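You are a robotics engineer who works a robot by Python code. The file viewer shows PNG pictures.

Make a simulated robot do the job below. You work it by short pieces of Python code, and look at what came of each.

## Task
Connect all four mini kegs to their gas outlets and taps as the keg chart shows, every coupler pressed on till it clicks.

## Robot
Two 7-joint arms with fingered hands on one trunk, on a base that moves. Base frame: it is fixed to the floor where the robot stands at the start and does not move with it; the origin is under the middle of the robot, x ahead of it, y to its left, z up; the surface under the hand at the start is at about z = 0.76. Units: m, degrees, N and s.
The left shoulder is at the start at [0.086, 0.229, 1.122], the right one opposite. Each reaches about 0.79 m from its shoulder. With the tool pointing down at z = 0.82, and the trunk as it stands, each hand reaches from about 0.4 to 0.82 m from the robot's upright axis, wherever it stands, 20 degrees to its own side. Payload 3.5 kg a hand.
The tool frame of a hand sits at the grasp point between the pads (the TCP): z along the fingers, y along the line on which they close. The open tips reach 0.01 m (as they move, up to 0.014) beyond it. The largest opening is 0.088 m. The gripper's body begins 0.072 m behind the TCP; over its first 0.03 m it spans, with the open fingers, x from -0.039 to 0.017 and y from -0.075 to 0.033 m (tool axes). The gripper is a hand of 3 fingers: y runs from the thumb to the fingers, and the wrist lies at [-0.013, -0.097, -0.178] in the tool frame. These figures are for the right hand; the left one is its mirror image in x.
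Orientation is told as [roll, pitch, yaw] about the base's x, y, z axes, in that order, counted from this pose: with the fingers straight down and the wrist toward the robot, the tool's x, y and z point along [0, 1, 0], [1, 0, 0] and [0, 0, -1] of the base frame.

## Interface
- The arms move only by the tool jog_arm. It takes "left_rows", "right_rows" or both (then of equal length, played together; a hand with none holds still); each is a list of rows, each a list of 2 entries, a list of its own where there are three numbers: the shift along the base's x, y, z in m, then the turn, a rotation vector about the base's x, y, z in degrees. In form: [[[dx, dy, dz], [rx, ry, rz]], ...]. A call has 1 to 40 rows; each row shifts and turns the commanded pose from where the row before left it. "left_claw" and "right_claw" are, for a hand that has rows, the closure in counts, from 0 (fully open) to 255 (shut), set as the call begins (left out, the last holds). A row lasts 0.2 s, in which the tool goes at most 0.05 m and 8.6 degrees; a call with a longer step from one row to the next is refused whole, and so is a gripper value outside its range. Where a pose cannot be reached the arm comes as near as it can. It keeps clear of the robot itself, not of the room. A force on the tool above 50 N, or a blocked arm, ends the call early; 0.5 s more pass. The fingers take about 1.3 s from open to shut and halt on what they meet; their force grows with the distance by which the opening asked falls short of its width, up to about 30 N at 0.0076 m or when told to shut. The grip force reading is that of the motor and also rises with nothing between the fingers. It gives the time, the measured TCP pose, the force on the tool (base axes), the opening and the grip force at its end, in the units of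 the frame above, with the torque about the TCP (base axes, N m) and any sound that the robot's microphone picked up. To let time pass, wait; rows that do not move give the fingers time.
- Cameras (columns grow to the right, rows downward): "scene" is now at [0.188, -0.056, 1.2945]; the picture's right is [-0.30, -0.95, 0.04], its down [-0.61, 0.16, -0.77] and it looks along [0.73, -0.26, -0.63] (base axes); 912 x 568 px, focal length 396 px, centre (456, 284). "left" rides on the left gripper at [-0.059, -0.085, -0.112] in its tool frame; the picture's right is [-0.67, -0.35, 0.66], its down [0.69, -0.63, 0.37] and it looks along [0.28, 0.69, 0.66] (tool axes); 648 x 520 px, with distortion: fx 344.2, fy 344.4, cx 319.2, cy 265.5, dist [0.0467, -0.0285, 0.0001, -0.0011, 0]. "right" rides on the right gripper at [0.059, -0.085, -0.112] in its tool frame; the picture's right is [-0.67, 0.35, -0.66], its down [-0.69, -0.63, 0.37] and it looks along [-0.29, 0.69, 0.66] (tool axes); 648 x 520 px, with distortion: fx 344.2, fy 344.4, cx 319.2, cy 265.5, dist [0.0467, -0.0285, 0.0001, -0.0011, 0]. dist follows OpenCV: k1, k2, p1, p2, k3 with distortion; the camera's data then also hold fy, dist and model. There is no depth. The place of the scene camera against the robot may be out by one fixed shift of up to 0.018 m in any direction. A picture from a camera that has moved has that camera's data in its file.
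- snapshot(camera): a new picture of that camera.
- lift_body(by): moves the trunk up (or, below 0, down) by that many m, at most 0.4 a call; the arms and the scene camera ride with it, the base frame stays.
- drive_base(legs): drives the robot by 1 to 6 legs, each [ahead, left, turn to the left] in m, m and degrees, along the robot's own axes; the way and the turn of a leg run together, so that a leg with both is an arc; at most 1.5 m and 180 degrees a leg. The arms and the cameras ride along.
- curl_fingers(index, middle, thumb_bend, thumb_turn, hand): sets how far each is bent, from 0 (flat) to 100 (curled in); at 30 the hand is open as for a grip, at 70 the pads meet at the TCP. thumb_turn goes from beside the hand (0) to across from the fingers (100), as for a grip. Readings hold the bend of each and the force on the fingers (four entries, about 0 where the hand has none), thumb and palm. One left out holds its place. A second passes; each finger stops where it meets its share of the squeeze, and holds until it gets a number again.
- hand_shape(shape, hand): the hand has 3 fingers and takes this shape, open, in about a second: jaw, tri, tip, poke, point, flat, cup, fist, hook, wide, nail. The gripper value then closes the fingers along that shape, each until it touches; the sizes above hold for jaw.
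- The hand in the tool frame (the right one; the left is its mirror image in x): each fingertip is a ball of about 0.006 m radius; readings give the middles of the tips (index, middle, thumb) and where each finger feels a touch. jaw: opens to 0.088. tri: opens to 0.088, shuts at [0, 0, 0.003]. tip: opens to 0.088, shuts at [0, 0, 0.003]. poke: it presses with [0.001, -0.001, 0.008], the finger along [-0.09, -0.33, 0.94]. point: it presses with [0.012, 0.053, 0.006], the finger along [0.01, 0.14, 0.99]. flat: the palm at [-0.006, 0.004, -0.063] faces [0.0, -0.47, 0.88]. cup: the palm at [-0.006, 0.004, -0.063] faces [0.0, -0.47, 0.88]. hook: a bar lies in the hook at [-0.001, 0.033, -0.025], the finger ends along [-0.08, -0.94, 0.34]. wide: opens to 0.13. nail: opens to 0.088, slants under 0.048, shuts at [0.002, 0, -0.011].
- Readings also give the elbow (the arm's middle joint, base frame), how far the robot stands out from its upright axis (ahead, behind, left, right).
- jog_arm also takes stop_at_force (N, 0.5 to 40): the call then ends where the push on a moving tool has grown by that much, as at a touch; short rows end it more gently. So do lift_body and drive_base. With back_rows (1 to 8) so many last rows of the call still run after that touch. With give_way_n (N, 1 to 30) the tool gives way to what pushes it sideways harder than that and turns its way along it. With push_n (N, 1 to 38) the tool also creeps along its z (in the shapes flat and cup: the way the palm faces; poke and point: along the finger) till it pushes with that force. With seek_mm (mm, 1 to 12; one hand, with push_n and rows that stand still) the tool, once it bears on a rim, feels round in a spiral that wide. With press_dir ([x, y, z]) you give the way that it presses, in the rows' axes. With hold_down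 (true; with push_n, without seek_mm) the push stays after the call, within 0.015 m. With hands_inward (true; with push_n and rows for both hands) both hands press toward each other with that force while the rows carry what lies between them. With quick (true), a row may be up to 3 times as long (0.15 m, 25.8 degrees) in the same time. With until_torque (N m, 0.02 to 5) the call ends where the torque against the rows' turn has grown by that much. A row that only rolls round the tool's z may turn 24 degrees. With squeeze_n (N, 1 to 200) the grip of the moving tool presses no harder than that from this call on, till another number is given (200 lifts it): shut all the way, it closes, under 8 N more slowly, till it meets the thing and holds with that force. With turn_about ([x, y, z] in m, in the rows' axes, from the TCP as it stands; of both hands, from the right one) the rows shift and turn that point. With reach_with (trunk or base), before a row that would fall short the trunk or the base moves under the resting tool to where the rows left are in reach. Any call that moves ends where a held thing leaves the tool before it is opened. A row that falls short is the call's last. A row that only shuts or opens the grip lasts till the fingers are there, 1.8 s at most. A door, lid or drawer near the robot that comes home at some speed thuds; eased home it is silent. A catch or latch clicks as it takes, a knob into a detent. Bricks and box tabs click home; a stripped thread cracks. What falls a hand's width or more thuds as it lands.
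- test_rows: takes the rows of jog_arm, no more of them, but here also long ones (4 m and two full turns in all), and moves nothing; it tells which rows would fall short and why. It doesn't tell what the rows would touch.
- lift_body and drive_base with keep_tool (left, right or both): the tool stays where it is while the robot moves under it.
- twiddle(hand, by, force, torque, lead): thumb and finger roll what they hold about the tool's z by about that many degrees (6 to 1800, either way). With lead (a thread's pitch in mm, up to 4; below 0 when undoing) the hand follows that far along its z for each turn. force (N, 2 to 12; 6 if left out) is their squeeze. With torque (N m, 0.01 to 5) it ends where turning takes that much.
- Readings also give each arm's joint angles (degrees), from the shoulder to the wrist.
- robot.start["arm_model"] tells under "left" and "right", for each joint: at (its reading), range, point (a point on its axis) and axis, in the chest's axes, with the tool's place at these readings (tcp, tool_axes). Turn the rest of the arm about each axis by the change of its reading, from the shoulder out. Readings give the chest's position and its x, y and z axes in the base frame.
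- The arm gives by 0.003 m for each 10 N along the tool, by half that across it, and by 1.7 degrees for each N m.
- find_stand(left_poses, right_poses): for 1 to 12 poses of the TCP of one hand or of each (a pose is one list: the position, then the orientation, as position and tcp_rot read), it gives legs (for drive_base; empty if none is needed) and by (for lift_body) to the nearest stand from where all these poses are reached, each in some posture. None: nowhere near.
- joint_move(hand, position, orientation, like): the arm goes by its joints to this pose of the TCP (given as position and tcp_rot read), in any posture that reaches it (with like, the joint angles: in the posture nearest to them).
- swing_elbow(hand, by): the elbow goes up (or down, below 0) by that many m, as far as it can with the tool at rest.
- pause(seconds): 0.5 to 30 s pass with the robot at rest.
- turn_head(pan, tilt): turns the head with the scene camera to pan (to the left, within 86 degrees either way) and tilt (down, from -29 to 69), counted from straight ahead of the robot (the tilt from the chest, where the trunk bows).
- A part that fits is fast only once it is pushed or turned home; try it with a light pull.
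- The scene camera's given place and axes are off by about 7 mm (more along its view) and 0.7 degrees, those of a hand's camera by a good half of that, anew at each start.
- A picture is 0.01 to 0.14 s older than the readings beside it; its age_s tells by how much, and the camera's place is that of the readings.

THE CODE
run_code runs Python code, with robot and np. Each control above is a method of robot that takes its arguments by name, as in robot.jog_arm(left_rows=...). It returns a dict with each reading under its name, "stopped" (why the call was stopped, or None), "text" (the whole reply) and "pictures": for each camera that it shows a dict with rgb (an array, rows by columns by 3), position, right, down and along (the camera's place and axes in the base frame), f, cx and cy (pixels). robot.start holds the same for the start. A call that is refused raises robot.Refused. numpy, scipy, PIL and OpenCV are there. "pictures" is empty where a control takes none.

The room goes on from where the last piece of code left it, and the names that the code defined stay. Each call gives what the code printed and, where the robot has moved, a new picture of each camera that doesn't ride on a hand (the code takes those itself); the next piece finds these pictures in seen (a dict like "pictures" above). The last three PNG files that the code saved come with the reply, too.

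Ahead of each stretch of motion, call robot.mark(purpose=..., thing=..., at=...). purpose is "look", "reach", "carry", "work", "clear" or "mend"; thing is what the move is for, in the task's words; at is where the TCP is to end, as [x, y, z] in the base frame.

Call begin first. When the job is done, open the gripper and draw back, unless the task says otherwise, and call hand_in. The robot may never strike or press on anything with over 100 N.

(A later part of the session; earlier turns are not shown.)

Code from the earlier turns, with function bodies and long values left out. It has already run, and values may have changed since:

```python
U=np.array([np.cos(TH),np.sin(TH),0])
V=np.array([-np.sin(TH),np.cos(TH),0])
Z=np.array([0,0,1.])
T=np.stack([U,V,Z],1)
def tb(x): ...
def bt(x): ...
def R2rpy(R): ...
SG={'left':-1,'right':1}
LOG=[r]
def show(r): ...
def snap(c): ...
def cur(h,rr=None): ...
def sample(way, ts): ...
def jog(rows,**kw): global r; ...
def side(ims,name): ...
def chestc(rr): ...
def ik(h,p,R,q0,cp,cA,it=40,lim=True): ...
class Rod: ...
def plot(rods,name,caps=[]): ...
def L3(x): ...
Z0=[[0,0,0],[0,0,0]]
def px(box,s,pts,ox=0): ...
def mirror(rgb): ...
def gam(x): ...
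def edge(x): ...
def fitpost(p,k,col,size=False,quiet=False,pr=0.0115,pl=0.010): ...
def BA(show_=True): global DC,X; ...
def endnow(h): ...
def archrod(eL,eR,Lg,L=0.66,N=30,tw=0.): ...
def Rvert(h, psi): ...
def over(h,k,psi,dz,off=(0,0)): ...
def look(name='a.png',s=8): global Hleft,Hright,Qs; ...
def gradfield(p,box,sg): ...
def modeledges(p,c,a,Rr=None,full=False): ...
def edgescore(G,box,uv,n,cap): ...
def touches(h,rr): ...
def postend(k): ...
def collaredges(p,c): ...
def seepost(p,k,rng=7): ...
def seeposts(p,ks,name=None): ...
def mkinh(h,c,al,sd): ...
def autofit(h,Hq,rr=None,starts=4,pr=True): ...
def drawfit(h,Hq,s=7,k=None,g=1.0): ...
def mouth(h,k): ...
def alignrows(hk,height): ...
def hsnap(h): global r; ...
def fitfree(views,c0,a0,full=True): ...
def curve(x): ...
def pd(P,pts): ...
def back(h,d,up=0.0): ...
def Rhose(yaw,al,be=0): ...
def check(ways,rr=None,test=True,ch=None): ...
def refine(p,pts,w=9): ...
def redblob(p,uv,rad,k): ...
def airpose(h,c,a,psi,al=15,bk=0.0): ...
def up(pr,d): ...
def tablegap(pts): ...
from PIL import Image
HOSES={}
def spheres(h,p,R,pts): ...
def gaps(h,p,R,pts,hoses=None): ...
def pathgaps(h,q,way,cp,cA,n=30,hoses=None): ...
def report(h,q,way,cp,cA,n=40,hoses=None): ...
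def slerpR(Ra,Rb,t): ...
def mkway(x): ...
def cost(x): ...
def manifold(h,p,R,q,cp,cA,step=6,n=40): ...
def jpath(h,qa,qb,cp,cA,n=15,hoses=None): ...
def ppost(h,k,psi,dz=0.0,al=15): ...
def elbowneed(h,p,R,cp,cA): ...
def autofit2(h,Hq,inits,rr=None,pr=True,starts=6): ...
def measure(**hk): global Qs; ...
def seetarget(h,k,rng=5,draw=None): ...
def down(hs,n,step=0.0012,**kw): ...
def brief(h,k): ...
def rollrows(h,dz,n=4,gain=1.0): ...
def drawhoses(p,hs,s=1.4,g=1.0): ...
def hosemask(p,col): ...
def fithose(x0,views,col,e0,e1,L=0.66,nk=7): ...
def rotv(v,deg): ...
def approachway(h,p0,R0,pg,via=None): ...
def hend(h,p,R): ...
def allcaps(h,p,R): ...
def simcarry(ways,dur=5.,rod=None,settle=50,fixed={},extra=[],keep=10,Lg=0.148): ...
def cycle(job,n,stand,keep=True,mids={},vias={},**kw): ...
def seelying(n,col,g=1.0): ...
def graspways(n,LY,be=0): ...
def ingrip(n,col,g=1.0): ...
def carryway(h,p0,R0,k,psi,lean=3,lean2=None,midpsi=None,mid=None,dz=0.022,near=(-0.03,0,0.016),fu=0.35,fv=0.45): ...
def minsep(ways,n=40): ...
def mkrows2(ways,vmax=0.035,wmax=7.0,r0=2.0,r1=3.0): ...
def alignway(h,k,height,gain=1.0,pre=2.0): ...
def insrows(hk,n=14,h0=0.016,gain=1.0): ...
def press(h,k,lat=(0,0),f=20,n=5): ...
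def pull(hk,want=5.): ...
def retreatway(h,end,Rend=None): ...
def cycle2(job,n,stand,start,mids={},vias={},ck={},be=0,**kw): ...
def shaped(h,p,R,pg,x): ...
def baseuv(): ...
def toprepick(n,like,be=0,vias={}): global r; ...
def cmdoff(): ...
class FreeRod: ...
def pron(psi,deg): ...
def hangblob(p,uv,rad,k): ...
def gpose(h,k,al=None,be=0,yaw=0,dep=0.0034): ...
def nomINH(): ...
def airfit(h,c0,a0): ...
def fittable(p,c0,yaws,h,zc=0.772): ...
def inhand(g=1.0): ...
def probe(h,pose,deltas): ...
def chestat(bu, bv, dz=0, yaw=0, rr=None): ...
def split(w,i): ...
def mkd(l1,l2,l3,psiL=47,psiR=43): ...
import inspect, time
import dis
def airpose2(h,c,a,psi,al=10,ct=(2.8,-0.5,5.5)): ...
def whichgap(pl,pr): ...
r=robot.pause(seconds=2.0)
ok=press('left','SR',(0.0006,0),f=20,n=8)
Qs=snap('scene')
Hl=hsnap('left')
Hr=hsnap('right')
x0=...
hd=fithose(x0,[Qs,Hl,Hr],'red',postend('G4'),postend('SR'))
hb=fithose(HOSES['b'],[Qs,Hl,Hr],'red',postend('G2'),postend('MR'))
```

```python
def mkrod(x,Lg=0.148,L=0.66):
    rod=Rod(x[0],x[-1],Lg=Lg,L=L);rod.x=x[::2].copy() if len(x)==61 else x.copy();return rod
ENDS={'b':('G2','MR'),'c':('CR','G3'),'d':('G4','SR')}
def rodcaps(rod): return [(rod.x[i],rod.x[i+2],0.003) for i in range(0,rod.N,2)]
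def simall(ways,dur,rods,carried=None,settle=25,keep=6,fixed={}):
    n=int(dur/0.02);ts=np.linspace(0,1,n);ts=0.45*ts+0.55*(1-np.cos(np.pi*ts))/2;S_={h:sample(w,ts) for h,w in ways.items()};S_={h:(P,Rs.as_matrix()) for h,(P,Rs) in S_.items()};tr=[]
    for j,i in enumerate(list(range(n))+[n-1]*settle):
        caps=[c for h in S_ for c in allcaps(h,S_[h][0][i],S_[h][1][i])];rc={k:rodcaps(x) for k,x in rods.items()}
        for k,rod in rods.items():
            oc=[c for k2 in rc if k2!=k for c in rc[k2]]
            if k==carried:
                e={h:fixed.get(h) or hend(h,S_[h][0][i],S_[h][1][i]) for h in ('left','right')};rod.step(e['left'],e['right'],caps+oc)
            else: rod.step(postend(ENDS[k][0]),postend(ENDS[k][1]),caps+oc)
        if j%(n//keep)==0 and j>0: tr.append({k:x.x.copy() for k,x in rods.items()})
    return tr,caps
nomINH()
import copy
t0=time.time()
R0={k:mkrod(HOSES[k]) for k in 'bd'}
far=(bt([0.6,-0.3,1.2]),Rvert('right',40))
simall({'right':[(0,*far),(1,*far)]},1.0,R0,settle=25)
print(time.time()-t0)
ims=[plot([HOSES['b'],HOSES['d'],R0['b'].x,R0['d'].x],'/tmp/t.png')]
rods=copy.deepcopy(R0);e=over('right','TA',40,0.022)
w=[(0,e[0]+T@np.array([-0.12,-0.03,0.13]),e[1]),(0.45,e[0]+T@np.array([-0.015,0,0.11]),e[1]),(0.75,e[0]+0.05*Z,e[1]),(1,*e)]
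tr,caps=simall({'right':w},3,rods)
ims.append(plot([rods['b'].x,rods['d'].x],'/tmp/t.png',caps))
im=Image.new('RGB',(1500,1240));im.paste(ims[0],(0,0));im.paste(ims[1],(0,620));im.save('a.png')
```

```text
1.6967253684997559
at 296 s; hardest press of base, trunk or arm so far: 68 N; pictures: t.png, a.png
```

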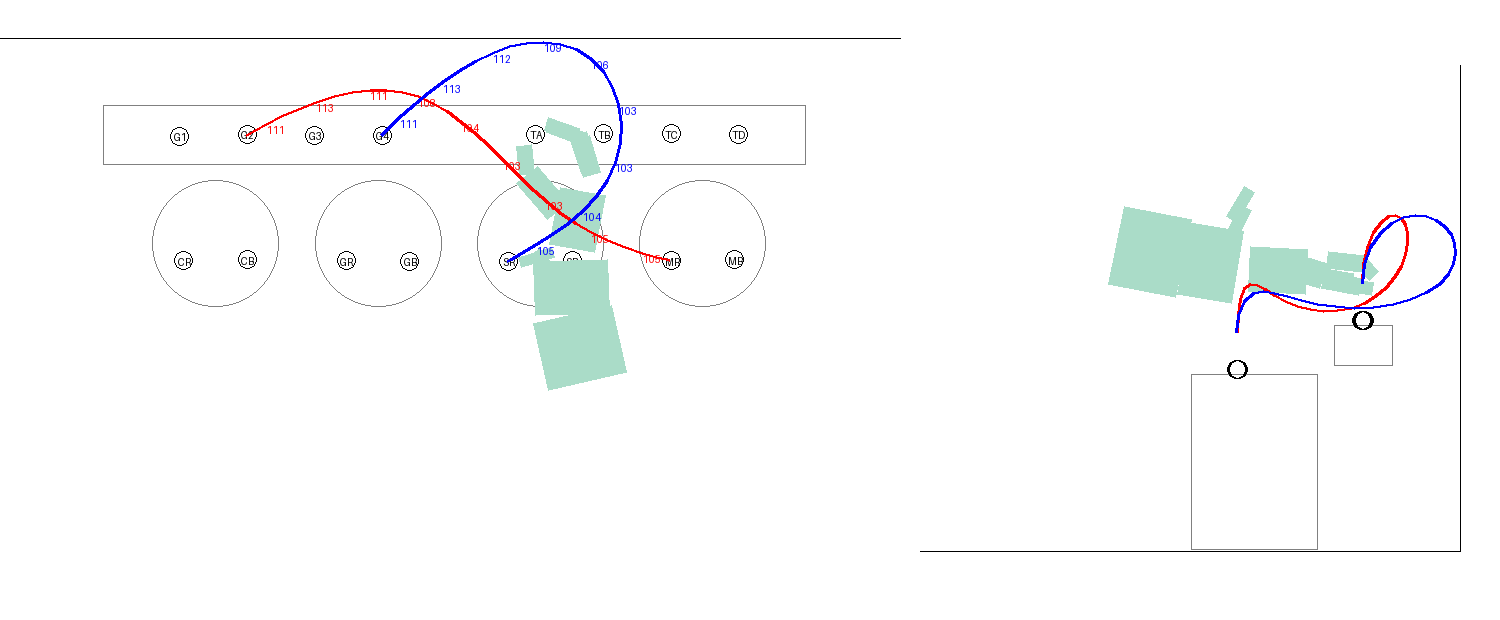

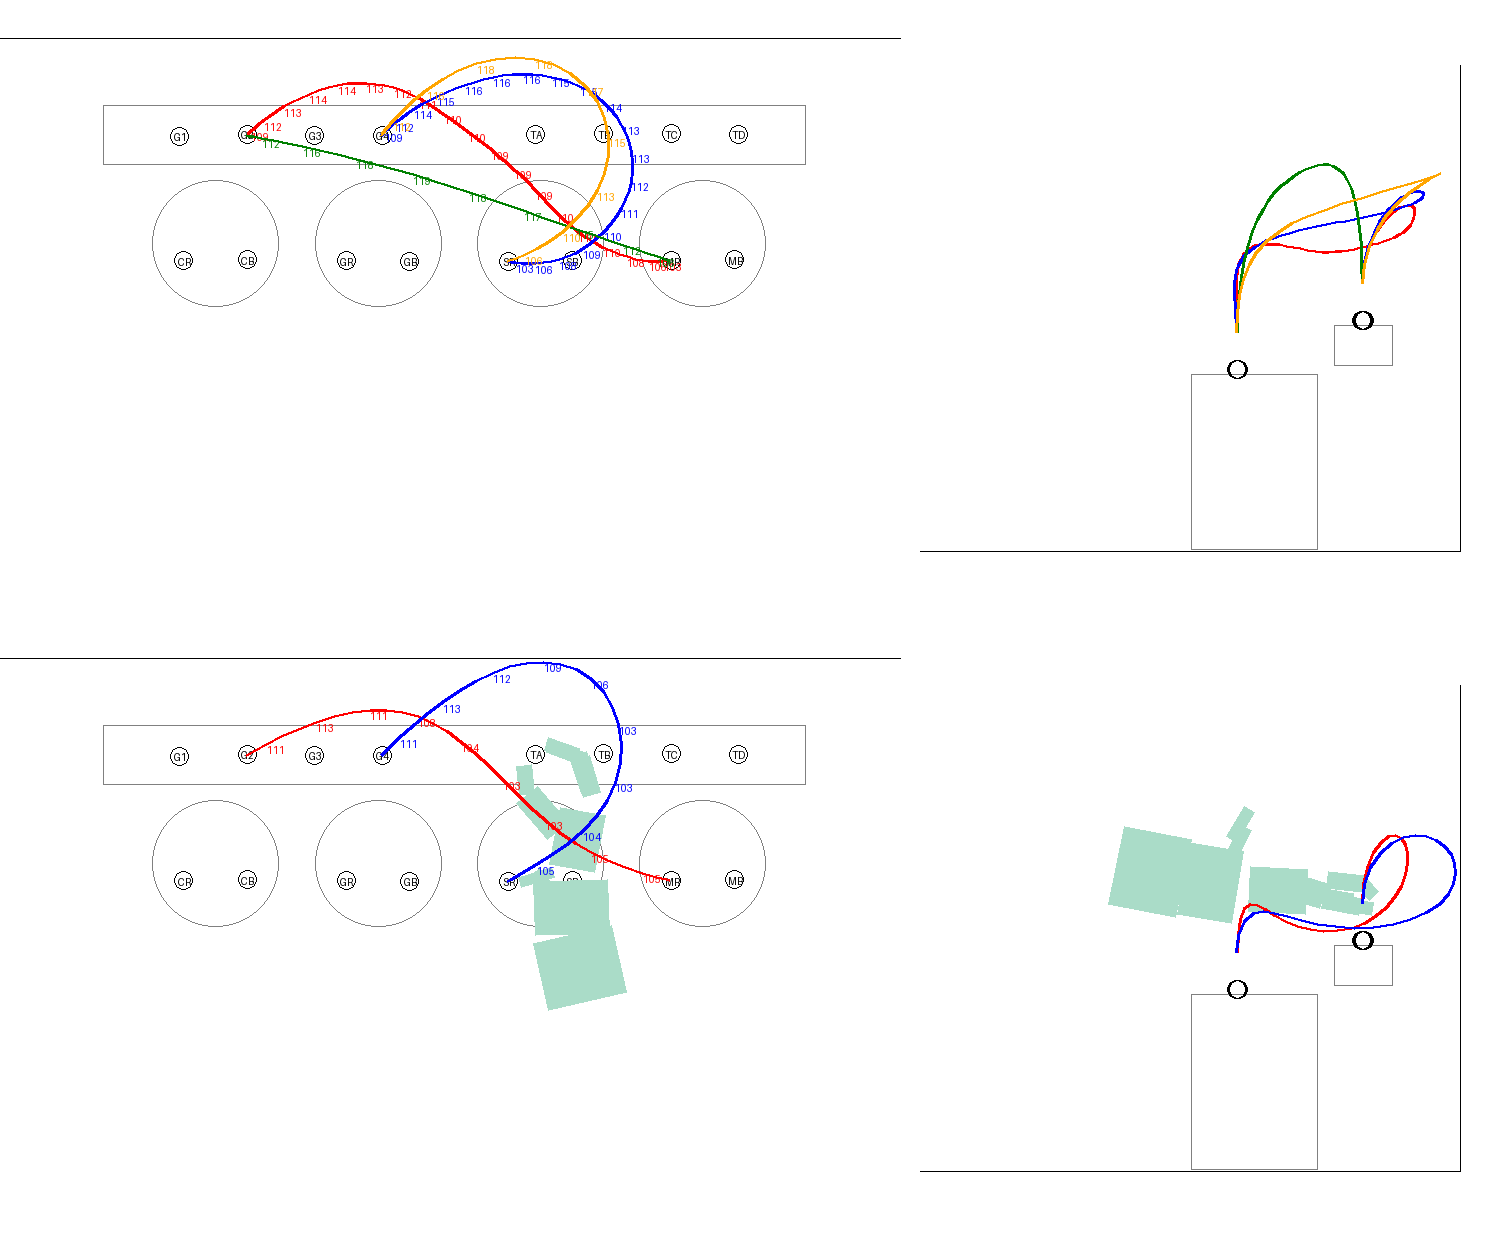

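```python
cp,cA=chestc(r);qL=np.array(r['left_joint angles']);qR=np.array(r['right_joint angles'])
for n in (2,5,6,7,8):
    pg=gpose('right','R%d'%n,be=10 if n==8 else 0)
    M=manifold('right',*pg,np.array([2,17,5,123,33,-99,28.]),cp,cA,step=8)
    print('R',n)
    for q,pts in M:
        g=gaps('right',*pg,pts)
        if g['rack']>0.05 and g['table']>0.03: print('   ',np.round(q),'rack %.3f table %.3f keg %.3f'%(g['rack'],g['table'],g['keg']),'elbow',np.round(tb(pts[3]),3))
    pg=gpose('left','L%d'%n,be=10 if n==8 else 0);q,e,pts=ik('left',*pg,np.array([20,20,-20,100,30,-90,60.]),cp,cA,it=80);print('  L',np.round(q),round(e,4),{k:round(float(v),3) for k,v in gaps('left',*pg,pts).items()})
```

```text
Traceback (most recent call last):
  File "code28", line 10, in chestc
    s=least_squares(f,np.zeros(6));return cp+s.x[:3],Rot.from_rotvec(s.x[3:]).as_matrix()@cA
  File "code28", line 8, in f
    p,R=fk(h,rr[h+'_joint angles'],cp+x[:3],A);o+=list(p-cur(h,rr)[0])+list(0.3*Rot.from_matrix(R@cur(h,rr)[1].T).as_rotvec())
                                                         ~~~^^^^^^
  File "code15", line 15, in cur
    return np.array(rr[h+'_position']),rpy2R(rr[h+'_tcp_rot'])
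                                       ~~~~~^^^^^^^^^^^^^^^^^^
  File "code6", line 20, in rpy2R
    def rpy2R(o): return Rot.from_euler('xyz',o,degrees=True).as_matrix()@R0
                         ~~~~~~~~~~~~~~~~~~~~~~~~~~~~~~~~~~~~~~~~~~~~~~~~^~~
ValueError: matmul: Input operand 1 does not have enough dimensions (has 0, gufunc core with signature (n?,k),(k,m?)->(n?,m?) requires 1)
at 296 s; hardest press of base, trunk or arm so far: 68 N; pictures: none, as the robot has not moved
```

```python
RODS=R0;R0=np.array([[0,1,0],[1,0,0],[0,0,-1.]])
import types
def gl(code):
    s={i.argval for i in dis.get_instructions(code) if i.opname=='LOAD_GLOBAL'}
    for c in code.co_consts:
        if isinstance(c,types.CodeType): s|=gl(c)
    return s
used=set()
for k_,v_ in list(globals().items()):
    if inspect.isfunction(v_) and v_.__globals__ is globals(): used|=gl(v_.__code__)
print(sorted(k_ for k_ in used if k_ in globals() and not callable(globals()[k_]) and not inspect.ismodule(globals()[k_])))
print(np.round(R2rpy(cur('left')[1]),2),r['left_tcp_rot'])
cp,cA=chestc(r);qL=np.array(r['left_joint angles']);qR=np.array(r['right_joint angles'])
for n in (2,5,6,7,8):
    pg=gpose('right','R%d'%n,be=10 if n==8 else 0)
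    M=manifold('right',*pg,np.array([2,17,5,123,33,-99,28.]),cp,cA,step=8)
    print('R',n)
    for q,pts in M:
        g=gaps('right',*pg,pts)
        if g['rack']>0.05 and g['table']>0.03: print('   ',np.round(q),'rack %.3f table %.3f keg %.3f'%(g['rack'],g['table'],g['keg']),'elbow',np.round(tb(pts[3]),3))
    pg=gpose('left','L%d'%n,be=10 if n==8 else 0);q,e,pts=ik('left',*pg,np.array([20,20,-20,100,30,-90,60.]),cp,cA,it=80);print('  L',np.round(q),round(e,4),{k:round(float(v),3) for k,v in gaps('left',*pg,pts).items()})
```

```text
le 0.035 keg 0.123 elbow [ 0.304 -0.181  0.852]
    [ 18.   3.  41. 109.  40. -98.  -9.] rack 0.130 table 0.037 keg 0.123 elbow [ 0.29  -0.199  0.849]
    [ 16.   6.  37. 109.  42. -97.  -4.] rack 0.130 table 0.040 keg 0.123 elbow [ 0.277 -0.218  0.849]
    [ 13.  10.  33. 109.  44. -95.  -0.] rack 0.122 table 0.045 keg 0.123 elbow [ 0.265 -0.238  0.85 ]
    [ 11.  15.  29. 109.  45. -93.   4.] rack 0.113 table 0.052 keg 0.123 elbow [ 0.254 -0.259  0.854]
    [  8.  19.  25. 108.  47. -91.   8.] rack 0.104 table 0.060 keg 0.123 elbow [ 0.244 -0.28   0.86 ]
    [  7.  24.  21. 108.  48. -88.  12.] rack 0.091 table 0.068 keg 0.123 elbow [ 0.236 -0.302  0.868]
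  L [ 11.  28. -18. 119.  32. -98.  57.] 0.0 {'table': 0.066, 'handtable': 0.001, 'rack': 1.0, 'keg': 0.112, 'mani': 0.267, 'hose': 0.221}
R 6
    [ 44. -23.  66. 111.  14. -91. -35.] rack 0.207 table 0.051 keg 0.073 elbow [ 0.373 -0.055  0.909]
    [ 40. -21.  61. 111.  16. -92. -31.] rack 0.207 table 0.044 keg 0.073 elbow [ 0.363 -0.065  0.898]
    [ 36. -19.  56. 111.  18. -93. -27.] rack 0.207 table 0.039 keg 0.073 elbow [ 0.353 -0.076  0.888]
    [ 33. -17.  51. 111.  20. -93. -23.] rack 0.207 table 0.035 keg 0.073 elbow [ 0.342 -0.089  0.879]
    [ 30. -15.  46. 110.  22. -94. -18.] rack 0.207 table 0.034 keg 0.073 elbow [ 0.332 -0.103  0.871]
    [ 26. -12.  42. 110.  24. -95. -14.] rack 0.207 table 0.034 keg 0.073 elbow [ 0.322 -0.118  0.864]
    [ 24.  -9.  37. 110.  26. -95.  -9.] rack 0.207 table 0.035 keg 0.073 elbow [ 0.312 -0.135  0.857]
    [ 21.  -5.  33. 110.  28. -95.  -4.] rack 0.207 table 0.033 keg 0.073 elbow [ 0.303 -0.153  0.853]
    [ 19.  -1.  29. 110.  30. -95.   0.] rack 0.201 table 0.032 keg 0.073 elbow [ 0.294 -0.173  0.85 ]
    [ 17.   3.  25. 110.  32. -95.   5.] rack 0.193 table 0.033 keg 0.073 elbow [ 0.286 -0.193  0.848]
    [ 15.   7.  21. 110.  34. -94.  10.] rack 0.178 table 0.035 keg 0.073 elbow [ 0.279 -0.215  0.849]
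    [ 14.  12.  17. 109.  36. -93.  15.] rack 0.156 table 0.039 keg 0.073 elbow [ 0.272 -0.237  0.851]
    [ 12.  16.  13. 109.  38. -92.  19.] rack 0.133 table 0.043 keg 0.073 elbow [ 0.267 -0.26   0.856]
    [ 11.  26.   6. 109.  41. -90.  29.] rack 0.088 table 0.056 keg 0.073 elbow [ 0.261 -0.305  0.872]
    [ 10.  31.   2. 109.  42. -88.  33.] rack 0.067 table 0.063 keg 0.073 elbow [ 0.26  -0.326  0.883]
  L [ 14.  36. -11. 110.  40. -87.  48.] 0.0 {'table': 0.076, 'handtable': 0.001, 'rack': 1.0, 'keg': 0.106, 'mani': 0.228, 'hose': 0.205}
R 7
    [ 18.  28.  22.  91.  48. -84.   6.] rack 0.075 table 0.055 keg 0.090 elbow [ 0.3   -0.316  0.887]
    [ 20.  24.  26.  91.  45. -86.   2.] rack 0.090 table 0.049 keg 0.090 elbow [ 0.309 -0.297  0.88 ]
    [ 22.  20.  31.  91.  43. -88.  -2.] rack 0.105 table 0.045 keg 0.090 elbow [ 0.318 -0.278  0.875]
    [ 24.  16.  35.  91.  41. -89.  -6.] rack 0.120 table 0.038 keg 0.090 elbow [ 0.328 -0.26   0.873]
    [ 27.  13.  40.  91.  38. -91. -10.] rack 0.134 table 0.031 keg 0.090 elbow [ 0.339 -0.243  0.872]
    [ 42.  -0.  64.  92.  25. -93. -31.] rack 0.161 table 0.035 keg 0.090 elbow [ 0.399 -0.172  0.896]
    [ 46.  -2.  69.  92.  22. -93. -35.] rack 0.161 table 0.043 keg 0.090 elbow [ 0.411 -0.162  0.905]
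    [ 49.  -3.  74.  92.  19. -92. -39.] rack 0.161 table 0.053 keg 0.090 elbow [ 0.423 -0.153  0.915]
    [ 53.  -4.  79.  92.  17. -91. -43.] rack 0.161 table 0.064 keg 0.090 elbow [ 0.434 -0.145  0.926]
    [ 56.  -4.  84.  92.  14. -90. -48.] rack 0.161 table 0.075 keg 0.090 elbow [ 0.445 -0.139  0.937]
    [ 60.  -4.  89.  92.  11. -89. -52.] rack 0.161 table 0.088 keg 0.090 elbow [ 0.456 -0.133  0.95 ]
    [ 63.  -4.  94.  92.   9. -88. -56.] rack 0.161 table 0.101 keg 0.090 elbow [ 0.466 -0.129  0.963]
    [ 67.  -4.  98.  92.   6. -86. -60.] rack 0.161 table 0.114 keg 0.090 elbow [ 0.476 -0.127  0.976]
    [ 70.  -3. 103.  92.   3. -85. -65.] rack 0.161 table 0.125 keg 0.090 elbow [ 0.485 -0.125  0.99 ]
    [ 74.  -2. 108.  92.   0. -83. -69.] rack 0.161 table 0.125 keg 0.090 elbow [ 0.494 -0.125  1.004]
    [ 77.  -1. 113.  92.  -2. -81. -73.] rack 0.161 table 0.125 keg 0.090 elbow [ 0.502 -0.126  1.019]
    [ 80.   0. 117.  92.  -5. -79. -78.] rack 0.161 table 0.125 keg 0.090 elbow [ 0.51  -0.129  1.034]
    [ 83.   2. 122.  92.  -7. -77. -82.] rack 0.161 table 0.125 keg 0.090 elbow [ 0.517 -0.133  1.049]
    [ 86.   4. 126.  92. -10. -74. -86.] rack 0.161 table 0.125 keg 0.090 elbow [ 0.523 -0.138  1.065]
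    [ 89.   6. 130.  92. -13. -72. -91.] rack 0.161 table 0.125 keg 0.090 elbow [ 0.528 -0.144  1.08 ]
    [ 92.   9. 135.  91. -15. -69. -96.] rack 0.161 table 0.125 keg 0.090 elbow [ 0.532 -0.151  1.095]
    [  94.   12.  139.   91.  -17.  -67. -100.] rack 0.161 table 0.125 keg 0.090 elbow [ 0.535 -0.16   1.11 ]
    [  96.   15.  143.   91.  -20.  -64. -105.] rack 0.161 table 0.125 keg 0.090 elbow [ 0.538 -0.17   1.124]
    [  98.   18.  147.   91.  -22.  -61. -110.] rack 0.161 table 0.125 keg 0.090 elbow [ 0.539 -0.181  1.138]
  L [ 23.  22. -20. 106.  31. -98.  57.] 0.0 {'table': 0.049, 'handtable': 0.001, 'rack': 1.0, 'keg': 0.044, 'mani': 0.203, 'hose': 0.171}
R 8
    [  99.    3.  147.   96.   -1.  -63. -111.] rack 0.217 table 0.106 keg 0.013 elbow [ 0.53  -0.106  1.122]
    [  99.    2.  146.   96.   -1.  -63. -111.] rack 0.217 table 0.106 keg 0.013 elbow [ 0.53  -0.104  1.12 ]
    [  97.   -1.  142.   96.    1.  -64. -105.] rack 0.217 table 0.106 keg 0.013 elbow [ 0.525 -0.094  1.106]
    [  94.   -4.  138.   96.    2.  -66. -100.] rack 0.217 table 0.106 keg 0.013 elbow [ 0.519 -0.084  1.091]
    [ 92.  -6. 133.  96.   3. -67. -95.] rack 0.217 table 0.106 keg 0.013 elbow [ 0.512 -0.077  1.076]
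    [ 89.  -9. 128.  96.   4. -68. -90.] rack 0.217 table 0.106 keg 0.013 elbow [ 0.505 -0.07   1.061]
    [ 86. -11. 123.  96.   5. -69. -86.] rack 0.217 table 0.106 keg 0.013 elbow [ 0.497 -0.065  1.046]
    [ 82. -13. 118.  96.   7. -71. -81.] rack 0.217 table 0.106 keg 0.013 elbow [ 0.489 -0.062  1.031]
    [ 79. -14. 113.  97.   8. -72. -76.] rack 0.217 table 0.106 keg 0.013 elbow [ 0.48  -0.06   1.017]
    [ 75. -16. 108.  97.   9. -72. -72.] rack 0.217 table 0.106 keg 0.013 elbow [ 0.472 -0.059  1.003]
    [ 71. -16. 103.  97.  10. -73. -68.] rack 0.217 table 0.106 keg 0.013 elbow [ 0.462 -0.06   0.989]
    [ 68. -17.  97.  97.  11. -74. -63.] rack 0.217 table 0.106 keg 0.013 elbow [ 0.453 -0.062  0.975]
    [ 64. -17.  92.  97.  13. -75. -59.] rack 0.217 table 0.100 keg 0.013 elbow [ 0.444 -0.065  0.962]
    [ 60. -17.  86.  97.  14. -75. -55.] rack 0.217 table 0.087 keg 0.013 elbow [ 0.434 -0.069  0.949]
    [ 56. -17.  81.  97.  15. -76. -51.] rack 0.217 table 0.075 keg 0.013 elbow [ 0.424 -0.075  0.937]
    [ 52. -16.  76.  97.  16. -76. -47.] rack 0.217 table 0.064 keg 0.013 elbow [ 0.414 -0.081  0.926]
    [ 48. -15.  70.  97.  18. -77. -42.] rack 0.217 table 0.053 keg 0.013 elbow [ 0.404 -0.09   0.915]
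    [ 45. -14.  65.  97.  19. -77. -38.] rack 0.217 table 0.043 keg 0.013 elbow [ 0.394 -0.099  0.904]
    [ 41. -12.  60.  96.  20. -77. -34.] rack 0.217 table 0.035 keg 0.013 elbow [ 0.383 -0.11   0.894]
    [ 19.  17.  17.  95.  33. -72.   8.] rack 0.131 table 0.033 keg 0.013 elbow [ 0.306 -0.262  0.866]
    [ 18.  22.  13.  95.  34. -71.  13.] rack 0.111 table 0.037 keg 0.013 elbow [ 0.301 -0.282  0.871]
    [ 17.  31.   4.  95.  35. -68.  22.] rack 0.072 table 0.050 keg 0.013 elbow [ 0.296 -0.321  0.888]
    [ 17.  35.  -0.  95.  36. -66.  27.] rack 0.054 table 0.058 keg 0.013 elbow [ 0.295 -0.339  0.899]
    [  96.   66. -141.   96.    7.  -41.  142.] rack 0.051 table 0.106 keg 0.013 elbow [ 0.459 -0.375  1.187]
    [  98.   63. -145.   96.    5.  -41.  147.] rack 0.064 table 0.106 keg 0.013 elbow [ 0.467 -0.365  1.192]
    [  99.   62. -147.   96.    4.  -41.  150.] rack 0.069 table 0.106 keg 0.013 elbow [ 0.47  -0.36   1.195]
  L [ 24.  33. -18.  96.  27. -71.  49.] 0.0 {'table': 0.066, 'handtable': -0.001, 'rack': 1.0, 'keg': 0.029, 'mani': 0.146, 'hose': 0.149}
at 296 s; hardest press of base, trunk or arm so far: 68 N; pictures: none, as the robot has not moved
```

```python
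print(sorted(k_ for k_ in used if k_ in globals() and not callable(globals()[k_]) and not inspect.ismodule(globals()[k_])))
def highway(h,p0,R0_,k,psi,lean=3,top=1.175,dz=0.024,mid=None,fwd=-0.012,side_=0.0):
    pe,Re=over(h,k,psi,dz);e=tb(pe);s=tb(p0);sg=-SG[h]
    m=np.array(mid) if mid is not None else np.array([e[0]-0.20,e[1]+sg*0.09,top-0.015])
    Rm=rotv(V,lean)@Rvert(h,psi+6)
    p1=bt([s[0]+0.008,s[1]-sg*0.012,s[2]+0.06]);p2=bt([s[0]+0.35*(m[0]-s[0]),s[1]+0.4*(m[1]-s[1]),s[2]+0.65*(m[2]-s[2])])
    return [(0,p0,R0_),(0.11,p1,slerpR(R0_,Rm,0.05)),(0.35,p2,slerpR(R0_,Rm,0.6)),(0.56,bt(m),Rm),(0.76,bt([e[0]+fwd-0.02,e[1]+sg*0.012+side_,top]),rotv(V,lean)@Rvert(h,psi+2)),(0.88,bt([e[0]+fwd*0.3,e[1],0.5*(top+e[2])]),Re),(1,pe,Re)]
nomINH()
qR5=ik('right',*gpose('right','R5'),np.array([11,15,29,109,45,-93,4.]),cp,cA)[0];qL5=ik('left',*gpose('left','L5'),np.array([11,28,-18,119,32,-98,57.]),cp,cA)[0]
for psiL in (8,16):
    wl=carryway('left',*gpose('left','L5'),'CB',psiL,lean=3,lean2=6,midpsi=psiL+25,mid=[0.68,0.265,1.08])
    report('left',qL5,wl,cp,cA)
wr=highway('right',*gpose('right','R5'),'TA',40);report('right',qR5,wr,cp,cA,hoses={'c':HOSES['c']})
g_,Q_,E_,P_,Rs_=pathgaps('right',qR5,wr,cp,cA,26);print(np.round(g_['hose'],3));print(np.round(g_['rack'],3));print(np.round(g_['table'],3))
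minsep({'left':wl,'right':wr})
```

```text
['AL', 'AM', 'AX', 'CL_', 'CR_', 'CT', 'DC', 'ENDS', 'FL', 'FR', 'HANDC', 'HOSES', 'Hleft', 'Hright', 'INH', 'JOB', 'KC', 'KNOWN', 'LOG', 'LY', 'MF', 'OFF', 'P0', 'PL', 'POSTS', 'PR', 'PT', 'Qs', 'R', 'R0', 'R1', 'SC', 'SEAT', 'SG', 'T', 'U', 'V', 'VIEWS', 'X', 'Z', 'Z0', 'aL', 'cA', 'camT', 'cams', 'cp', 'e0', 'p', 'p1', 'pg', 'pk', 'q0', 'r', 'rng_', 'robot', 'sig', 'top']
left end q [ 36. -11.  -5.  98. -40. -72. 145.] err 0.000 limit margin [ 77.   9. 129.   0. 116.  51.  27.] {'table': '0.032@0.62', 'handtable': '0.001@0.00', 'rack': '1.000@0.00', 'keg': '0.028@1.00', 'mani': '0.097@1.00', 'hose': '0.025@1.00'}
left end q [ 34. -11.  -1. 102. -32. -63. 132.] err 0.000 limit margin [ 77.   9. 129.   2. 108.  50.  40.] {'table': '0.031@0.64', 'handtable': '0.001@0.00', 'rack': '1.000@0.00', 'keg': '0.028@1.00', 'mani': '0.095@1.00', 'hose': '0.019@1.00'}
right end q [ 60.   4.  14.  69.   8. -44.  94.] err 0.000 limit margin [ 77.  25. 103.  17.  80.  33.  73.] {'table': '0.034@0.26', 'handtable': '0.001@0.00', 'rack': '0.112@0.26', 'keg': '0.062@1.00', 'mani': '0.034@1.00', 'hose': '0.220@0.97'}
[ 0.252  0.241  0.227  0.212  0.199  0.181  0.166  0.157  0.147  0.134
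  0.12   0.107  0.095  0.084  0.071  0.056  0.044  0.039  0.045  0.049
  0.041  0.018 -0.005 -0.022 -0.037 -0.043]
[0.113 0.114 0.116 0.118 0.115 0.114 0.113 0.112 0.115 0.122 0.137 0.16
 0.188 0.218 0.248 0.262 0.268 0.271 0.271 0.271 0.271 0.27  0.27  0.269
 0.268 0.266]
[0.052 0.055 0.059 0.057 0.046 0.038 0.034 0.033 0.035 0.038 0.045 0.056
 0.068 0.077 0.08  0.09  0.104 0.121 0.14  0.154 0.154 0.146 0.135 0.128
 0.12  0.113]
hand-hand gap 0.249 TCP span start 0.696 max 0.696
at 296 s; hardest press of base, trunk or arm so far: 68 N; pictures: none, as the robot has not moved
```

```python
def eways(pl,pr_,psiL=14,psiR=40):
    pe,Re=over('left','CB',psiL,0.022);s=tb(pl[0]);Rm=rotv(V,4)@Rvert('left',40)
    wl=[(0,*pl),(0.11,bt([s[0]+0.008,s[1]-0.012,s[2]+0.06]),slerpR(pl[1],Rm,0.05)),(0.35,bt([0.665,0.295,0.965]),slerpR(pl[1],Rm,0.55)),(0.56,bt([0.715,0.26,1.035]),Rm),(0.78,pe+T@np.array([-0.04,0.002,0.028]),rotv(V,7)@Rvert('left',psiL+8)),(1,pe,Re)]
    return {'left':wl,'right':highway('right',*pr_,'TA',psiR,top=1.17,lean=5)}
ways=eways(gpose('left','L5'),gpose('right','R5'))
report('left',qL5,ways['left'],cp,cA);report('right',qR5,ways['right'],cp,cA);minsep(ways)
def newrod(ways):
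    e={h:hend(h,ways[h][0][1],ways[h][0][2]) for h in ways};rod=Rod(e['left'][0],e['right'][0],Lg=0.148,L=0.66);rod.x[:,2]+=0.02*np.sin(np.linspace(0,np.pi,31));return rod
rods={k:mkrod(HOSES[k]) for k in 'bd'};rods['e']=newrod(ways)
tr,caps=simall(ways,5.5,rods,carried='e',keep=6)
ims=[plot([t['e'] for t in tr],'/tmp/t.jpg'),plot([rods[k].x for k in rods],'/tmp/t.jpg',caps)]
def stack(ims,name):
    im=Image.new('RGB',(max(i.width for i in ims),sum(i.height for i in ims)));y=0
    for i in ims: im.paste(i,(0,y));y+=i.height
    im.save(name)
stack(ims,'a.png')
```

```text
left end q [ 34. -17.   3. 101. -38. -59. 129.] err 0.000 limit margin [ 77.   5. 129.  13. 114.  53.  43.] {'table': '0.033@0.49', 'handtable': '0.001@0.00', 'rack': '1.000@0.00', 'keg': '0.028@1.00', 'mani': '0.096@1.00', 'hose': '0.021@1.00'}
right end q [ 60.   5.  12.  69.   8. -44.  96.] err 0.000 limit margin [ 77.  25. 103.  17.  80.  31.  71.] {'table': '0.034@0.26', 'handtable': '0.001@0.00', 'rack': '0.113@0.00', 'keg': '0.062@1.00', 'mani': '0.034@1.00', 'hose': '-0.042@1.00'}
hand-hand gap 0.245 TCP span start 0.696 max 0.696
at 296 s; hardest press of base, trunk or arm so far: 68 N; pictures: a.png
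```

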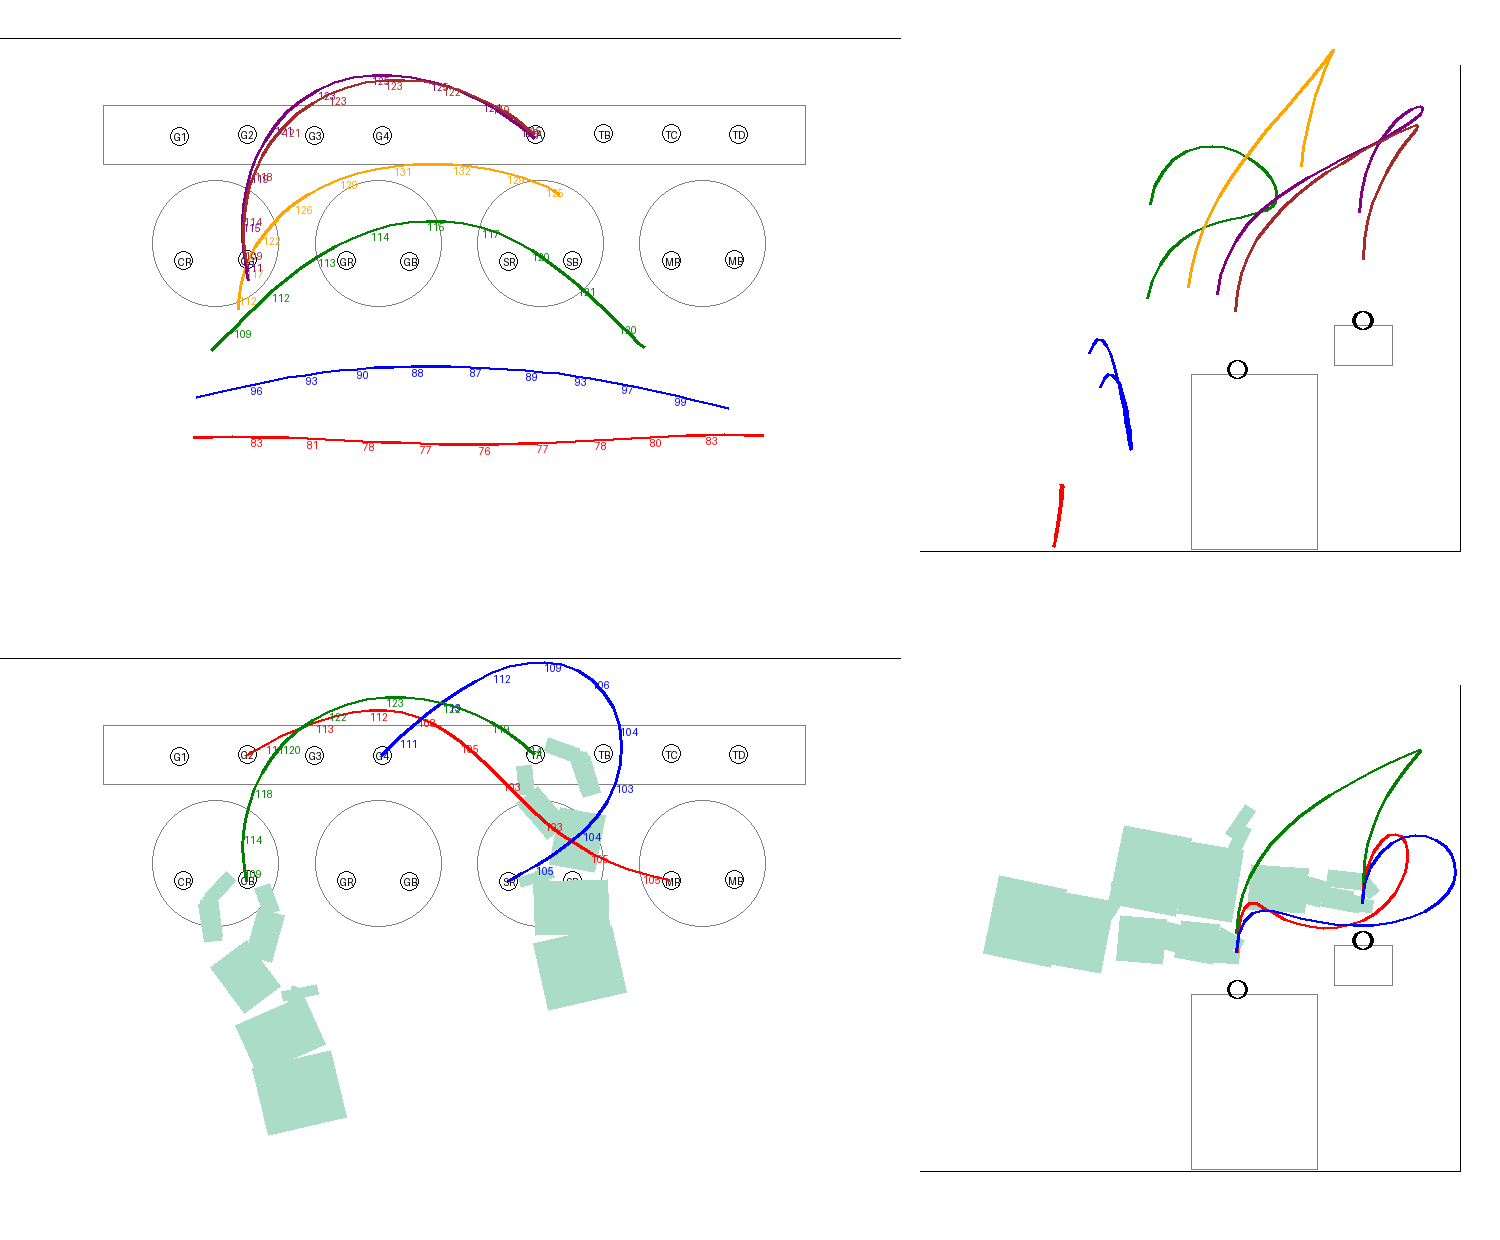

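```python
cp,cA=chestc(r);qL=np.array(r['left_joint angles']);qR=np.array(r['right_joint angles'])
pl,Rl=cur('left');pgL=up(gpose('left','L5'),0.07)
def leftway(pl,Rl,pgL,via):
    return [(0,pl,Rl),(0.06,*back('left',0.008,0.012)),(0.2,back('left',0.05,0.034)[0],Rl),(0.62,bt(via),slerpR(Rl,pgL[1],0.5)),(1,*pgL)]
wl=leftway(pl,Rl,pgL,[0.665,0.2,0.985]);report('left',qL,wl,cp,cA)
pg=up(gpose('right','R5'),0.07)
for like in ([11,15,29,109,45,-93,4.],[8,19,25,108,47,-91,8.],[16,6,37,109,42,-97,-4.]):
    q1,e,pts=ik('right',*pg,np.array(like),cp,cA);g,o=jpath('right',qR,q1,cp,cA);print(np.round(q1),round(e,4),{k:round(float(v),3) for k,v in g.items()})
    print('   down',end=' ');report('right',q1,[(0,*pg),(1,*gpose('right','R5'))],cp,cA,n=5)
```

```text
left end q [ 46.  68. -58. 130.  55. -95. 101.] err 0.000 limit margin [112.  27.  89.  11. 103.  69.  14.] {'table': '0.081@0.21', 'handtable': '0.071@1.00', 'rack': '1.000@0.00', 'keg': '0.007@0.00', 'mani': '0.084@0.00', 'hose': '0.006@0.05'}
[  16.   17.   32.  116.   54. -112.   14.] 0.0001 {'table': 0.042, 'handtable': 0.071, 'rack': 0.109, 'keg': 0.022, 'mani': 0.155, 'hose': 0.038}
   down right end q [ 11.  14.  29. 109.  45. -93.   4.] err 0.000 limit margin [ 77.  37. 115.  28. 110.  52. 158.] {'table': '0.051@1.00', 'handtable': '0.001@1.00', 'rack': '0.114@0.25', 'keg': '0.123@0.00', 'mani': '0.264@0.00', 'hose': '0.220@0.00'}
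[  13.   22.   28.  116.   56. -109.   18.] 0.0002 {'table': 0.042, 'handtable': 0.071, 'rack': 0.099, 'keg': 0.02, 'mani': 0.155, 'hose': 0.038}
   down right end q [  9.  19.  25. 108.  47. -91.   8.] err 0.000 limit margin [ 75.  42. 119.  28. 108.  55. 154.] {'table': '0.059@1.00', 'handtable': '0.001@1.00', 'rack': '0.099@0.00', 'keg': '0.123@0.00', 'mani': '0.264@0.00', 'hose': '0.220@0.00'}
[  22.    8.   40.  117.   50. -116.    5.] 0.0002 {'table': 0.034, 'handtable': 0.071, 'rack': 0.109, 'keg': 0.027, 'mani': 0.155, 'hose': 0.038}
   down right end q [ 16.   6.  37. 109.  42. -97.  -5.] err 0.000 limit margin [ 82.  29. 107.  27. 114.  48. 167.] {'table': '0.037@0.00', 'handtable': '0.001@1.00', 'rack': '0.130@1.00', 'keg': '0.123@0.00', 'mani': '0.264@0.00', 'hose': '0.220@0.00'}
at 296 s; hardest press of base, trunk or arm so far: 68 N; pictures: none, as the robot has not moved
```

```python
for dzz,du in ((0.09,0),(0.09,-0.015),(0.11,-0.015)):
    pg=up(gpose('right','R5'),dzz);pg=(pg[0]+du*U,pg[1])
    q1,e,pts=ik('right',*pg,np.array([16,17,32,116,54,-112,14.]),cp,cA);g,o=jpath('right',qR,q1,cp,cA,n=25);print(dzz,du,np.round(q1),round(e,4),{k:round(float(v),3) for k,v in g.items()})
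q_=report('left',qL,wl,cp,cA);q_=report('left',q_,[(0,*pgL),(1,*gpose('left','L5'))],cp,cA,n=6)
ways=eways(gpose('left','L5'),gpose('right','R5'),psiL=17);report('left',q_,ways['left'],cp,cA)
```

```text
0.09 0 [  18.   18.   33.  118.   58. -118.   17.] 0.0 {'table': 0.042, 'handtable': 0.091, 'rack': 0.109, 'keg': 0.025, 'mani': 0.156, 'hose': 0.038}
0.09 -0.015 [  16.   17.   34.  121.   59. -119.   17.] 0.0 {'table': 0.042, 'handtable': 0.091, 'rack': 0.109, 'keg': 0.03, 'mani': 0.157, 'hose': 0.038}
0.11 -0.015 [  18.   18.   35.  122.   63. -125.   21.] 0.0001 {'table': 0.042, 'handtable': 0.111, 'rack': 0.109, 'keg': 0.035, 'mani': 0.158, 'hose': 0.038}
left end q [ 46.  68. -58. 130.  55. -95. 101.] err 0.000 limit margin [112.  27.  89.  11. 103.  69.  14.] {'table': '0.081@0.21', 'handtable': '0.071@1.00', 'rack': '1.000@0.00', 'keg': '0.007@0.00', 'mani': '0.084@0.00', 'hose': '0.006@0.05'}
left end q [ 41.  63. -63. 121.  42. -87.  99.] err 0.000 limit margin [107.  79.  84.  14. 109.  69.  71.] {'table': '0.125@1.00', 'handtable': '0.001@1.00', 'rack': '1.000@0.00', 'keg': '0.112@0.00', 'mani': '0.267@0.00', 'hose': '0.188@0.00'}
left end q [ 42.  23. -30. 103.  -5. -92. 172.] err 0.000 limit margin [ 98.  46.  84.  12. 113.  62.   0.] {'table': '0.069@1.00', 'handtable': '0.001@0.00', 'rack': '1.000@0.00', 'keg': '0.028@1.00', 'mani': '0.095@1.00', 'hose': '0.019@1.00'}
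at 296 s; hardest press of base, trunk or arm so far: 68 N; pictures: none, as the robot has not moved
```

```python
wl=[(0,pl,Rl),(0.2,*back('left',0.008,0.012)),(0.6,back('left',0.05,0.036)[0],Rl),(1,bt([0.725,0.03,1.035]),Rl)]
q_=report('left',qL,wl,cp,cA)
pgL=up(gpose('left','L5'),0.08)
for like in ([11,28,-18,119,32,-98,57.],[20,40,-30,119,32,-98,70.]):
    q1,e,pts=ik('left',*pgL,np.array(like),cp,cA);g,o=jpath('left',q_,q1,cp,cA,n=25);print(np.round(q1),round(e,4),{k:round(float(v),3) for k,v in g.items()})
    q2=report('left',q1,[(0,*pgL),(1,*gpose('left','L5'))],cp,cA,n=6);report('left',q2,ways['left'],cp,cA)
```

```text
left end q [ 43.  19. -38. 111.   2. -60. 150.] err 0.000 limit margin [109.  27. 107.  33. 147. 104.  14.] {'table': '0.062@1.00', 'handtable': '0.182@0.00', 'rack': '1.000@0.00', 'keg': '0.007@0.00', 'mani': '0.084@0.00', 'hose': '0.006@0.15'}
[  16.   24.  -10.  129.   47. -121.   61.] 0.0 {'table': 0.043, 'handtable': 0.081, 'rack': 1.0, 'keg': 0.014, 'mani': 0.157, 'hose': 0.107}
left end q [ 11.  28. -18. 119.  32. -98.  57.] err 0.000 limit margin [ 77.  47. 129.  15. 117.  43. 111.] {'table': '0.066@1.00', 'handtable': '0.001@1.00', 'rack': '1.000@0.00', 'keg': '0.112@0.00', 'mani': '0.267@0.00', 'hose': '0.184@0.00'}
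left end q [ 33. -16.   3. 102. -33. -58. 125.] err 0.000 limit margin [ 77.   6. 129.  13. 114.  53.  47.] {'table': '0.033@0.49', 'handtable': '0.001@0.00', 'rack': '1.000@0.00', 'keg': '0.028@1.00', 'mani': '0.095@1.00', 'hose': '0.019@1.00'}
[  20.   39.  -19.  129.   53. -117.   74.] 0.0 {'table': 0.055, 'handtable': 0.081, 'rack': 1.0, 'keg': 0.013, 'mani': 0.158, 'hose': 0.107}
left end q [ 16.  39. -27. 120.  37. -96.  69.] err 0.000 limit margin [ 82.  62. 120.  15. 111.  47.  98.] {'table': '0.082@1.00', 'handtable': '0.001@1.00', 'rack': '1.000@0.00', 'keg': '0.112@0.00', 'mani': '0.267@0.00', 'hose': '0.184@0.00'}
left end q [ 34.  -4.  -7. 102. -27. -68. 138.] err 0.000 limit margin [ 82.  18. 120.  13. 111.  56.  34.] {'table': '0.030@0.69', 'handtable': '0.001@0.00', 'rack': '1.000@0.00', 'keg': '0.028@1.00', 'mani': '0.095@1.00', 'hose': '0.019@1.00'}
at 296 s; hardest press of base, trunk or arm so far: 68 N; pictures: none, as the robot has not moved
```

```python
last=None
for rr_ in LOG:
    if 'left_position' not in rr_: continue
    pL=tb(np.array(rr_['left_position']))
    if last is None or np.linalg.norm(pL-last)>0.08:
        print(rr_['t'],np.round(pL,3),np.round(rr_['left_joint angles']),np.round(tb(np.array(rr_['right_position'])),3),np.round(rr_['right_joint angles']));last=pL
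```

```text
8.4 [0.484 0.063 1.283] [ 158.   51.  -85.   92.  148. -113.  113.] [ 0.429 -0.344  1.279] [  10.  115.   62.   92.  161. -139.   79.]
9.8 [0.47  0.104 1.193] [ 151.   57.  -85.  114.  140. -110.  122.] [ 0.427 -0.345  1.192] [   8.  102.   61.  113.  152. -139.   82.]
15.5 [0.467 0.211 1.189] [ 152.   57.  -85.  115.  140. -110.  123.] [ 0.452 -0.193  1.271] [   8.  122.   58.   96.  155. -130.   75.]
23.7 [0.446 0.268 0.841] [ 126.   21. -117.  131.  102. -104.  161.] [ 0.439 -0.439  0.842] [  11.   26.   55.  118.   60. -108.  -12.]
33.8 [0.66  0.249 1.022] [ 71.  54. -50. 125.  49. -95. 172.] [ 0.661 -0.231  1.02 ] [  62.   10.   61.  111.   66. -131.   72.]
36.9 [0.72  0.179 1.019] [  73.   52.  -50.  127.   51. -102.  174.] [ 0.721 -0.3    1.021] [  62.   12.   64.  112.   72. -136.   75.]
42.8 [0.936 0.232 1.062] [ 85.  38. -39.  70.  52. -70. 122.] [ 0.795 -0.249  1.01 ] [  57.   10.   43.  106.   46. -108.   76.]
66.2 [0.699 0.29  1.062] [ 40.  70. -14. 131.  54. -54. 136.] [0.805 0.037 1.062] [  83.   -1.    3.   81.   39. -151.  123.]
84.4 [0.679 0.166 1.069] [  59.   36.  -30.  136.   44. -110.  155.] [0.716 0.032 1.249] [  87.   25.  -13.  118.   56. -136.  103.]
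107.3 [0.938 0.229 1.06 ] [ 73.  35. -32.  76.  22. -51. 137.] [ 0.691 -0.239  1.169] [  62.   24.   35.  130.   68. -143.  127.]
134.6 [0.534 0.32  0.844] [  43.   41.  -68.  126.   55. -127.  120.] [ 0.54  -0.377  0.843] [  2.  28.  35. 103.  57. -88.  -5.]
144.9 [0.8   0.297 1.006] [ 37.  30. -31.  96.   2. -52. 148.] [0.935 0.147 1.059] [ 66.   6. -17.  48.  -4. -37. 129.]
160.8 [0.706 0.391 1.012] [ 25.  54. -28. 120.  20. -58. 136.] [ 0.729 -0.041  1.083] [ 30.  37.  -7. 120.  42. -79. 113.]
169.6 [0.571 0.42  0.846] [ 31.  78. -56. 123.  42. -75.  88.] [ 0.572 -0.275  0.845] [   3.   17.    5.  123.   34. -101.   29.]
186.0 [0.943 0.083 1.054] [ 72.  11. -39.  43.  -3. -40. 154.] [ 0.799 -0.07   1.003] [ 30.  10. -10.  98.   5. -51. 113.]
198.7 [0.713 0.047 1.604] [120.  46. -61.  86.  11. -56.  75.] [ 0.641 -0.067  0.923] [ -1.  10. -20. 120. -13. -44. 121.]
220.8 [0.561 0.423 0.804] [ 51.  80. -89. 119.  27. -60. 105.] [ 0.655 -0.111  0.894] [  5.  28. -28. 115. -34. -47. 111.]
232.6 [0.708 0.221 1.089] [ 33.  55. -29. 123.  24. -51. 151.] [ 0.689 -0.112  1.07 ] [ 19.  30.  -8. 127.  33. -67. 121.]
237.4 [0.943 0.083 1.059] [ 71.  15. -32.  56.  -2. -39. 152.] [ 0.803 -0.061  1.01 ] [ 35.  17. -14. 105.   6. -57. 128.]
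276.5 [ 0.68  -0.008  0.987] [ 46.  13. -40. 113.  28. -90. 148.] [ 0.763 -0.075  1.054] [ 33.  18. -11. 118.  14. -70. 127.]
289.0 [ 0.8   -0.061  1.004] [ 59.   7. -42.  79.  -3. -52. 152.] [ 0.745 -0.213  1.072] [ 28.  24.   3. 124.  18. -77. 130.]
at 296 s; hardest press of base, trunk or arm so far: 68 N; pictures: none, as the robot has not moved
```

```python
wl=[(0,pl,Rl),(0.15,*back('left',0.008,0.012)),(0.5,back('left',0.05,0.036)[0],Rl),(1,bt([0.685,0.085,1.04]),Rl)]
q_=report('left',qL,wl,cp,cA)
q1L,e,pts=ik('left',*pgL,np.array([18,33,-15,129,50,-119,68.]),cp,cA);g,o=jpath('left',q_,q1L,cp,cA,n=25);print(np.round(q1L),round(e,4),{k:round(float(v),3) for k,v in g.items()})
assert g['keg']>0.035 and g['table']>0.035
robot.mark(purpose='clear',thing='red coupler on the Stout keg',at=L3(wl[-1][1]))
jog({'left_rows':[[[0,0,-0.002],[0,0,0]]]*2+[Z0]},left_claw=150)
pl,Rl=cur('left');wl=[(0,pl,Rl),(0.15,*back('left',0.008,0.012)),(0.5,back('left',0.05,0.036)[0],Rl),(1,bt([0.685,0.085,1.04]),Rl)]
jog(mkrows2({'left':wl},vmax=0.035,r0=3,r1=2))
def jmove(h,pg,like,need=dict(rack=0.07,table=0.035,keg=0.03,hose=0.015,mani=0.03)):
    global r
    cp,cA=chestc(r);q1,e,pts=ik(h,*pg,np.array(like,float),cp,cA);g,o=jpath(h,np.array(r[h+'_joint angles']),q1,cp,cA,n=25)
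    print(h,np.round(q1),round(e,4),{k:round(float(v),3) for k,v in g.items()});assert e<1e-3 and all(g[k]>v for k,v in need.items())
    r=robot.joint_move(hand=h,position=L3(pg[0]),orientation=L3(R2rpy(pg[1])),like=L3(q1));LOG.append(r);print('  ->',r['stopped'],r[h+'_joint angles'])
robot.mark(purpose='reach',thing='left coupler of a white line',at=L3(pgL[0]))
jmove('left',pgL,q1L)
pgR=up(gpose('right','R5'),0.10);pgR=(pgR[0]-0.015*U,pgR[1])
robot.mark(purpose='reach',thing='right coupler of a white line',at=L3(pgR[0]))
jmove('right',pgR,[17,17,34,121,61,-122,19]);show(r)
```

```text
left end q [ 35.  28. -35. 124.   7. -63. 149.] err 0.000 limit margin [101.  27. 107.  20. 147. 101.  14.] {'table': '0.059@0.97', 'handtable': '0.182@0.00', 'rack': '1.000@0.00', 'keg': '0.007@0.00', 'mani': '0.084@0.00', 'hose': '0.006@0.10'}
[  18.   32.  -15.  129.   51. -119.   69.] 0.0001 {'table': 0.057, 'handtable': 0.081, 'rack': 1.0, 'keg': 0.053, 'mani': 0.195, 'hose': 0.122}
left [  18.   32.  -15.  129.   50. -119.   69.] 0.0 {'table': 0.054, 'handtable': 0.081, 'rack': 1.0, 'keg': 0.053, 'mani': 0.193, 'hose': 0.122}
  -> None [18.1, 31.2, -14.6, 128.6, 50.0, -119.1, 67.6]
right [  17.   18.   35.  121.   61. -122.   19.] 0.0001 {'table': 0.043, 'handtable': 0.101, 'rack': 0.109, 'keg': 0.032, 'mani': 0.158, 'hose': 0.038}
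  -> None [9.7, 31.6, 25.3, 120.4, 65.1, -111.4, 28.9]
t 305.0 stopped None
left uvz [0.5988 0.316  0.8542] rot [10.3, 0.1, -17.7] F [ 0.1 -0.8 -0.2] open 0.0338 grip 0.0 elbow [0.284 0.463 0.895] q [18.3, 31.1, -14.5, 128.5, 50.1, -119.3, 67.7]
right uvz [ 0.5851 -0.3789  0.8751] rot [-9.9, -0.2, -17.8] F [-0.1 -0.   0.5] open 0.0406 grip 0.1 elbow [ 0.236 -0.325  0.895] q [9.7, 31.6, 25.3, 120.4, 65.1, -111.4, 28.9]
   trunk travel left (down, up): [-0.228, 0.226]
   robot x, y, heading: [0.1597, 0.0372, -17.5]
   stands out: [0.51, 0.257, 0.44, 0.499]
   chest position: [0.1838, 0.0081, 1.1531]
   hardest press of base, trunk or arm so far: 68 N
   stops so far: 3
at 305 s; hardest press of base, trunk or arm so far: 68 N; pictures: scene
```

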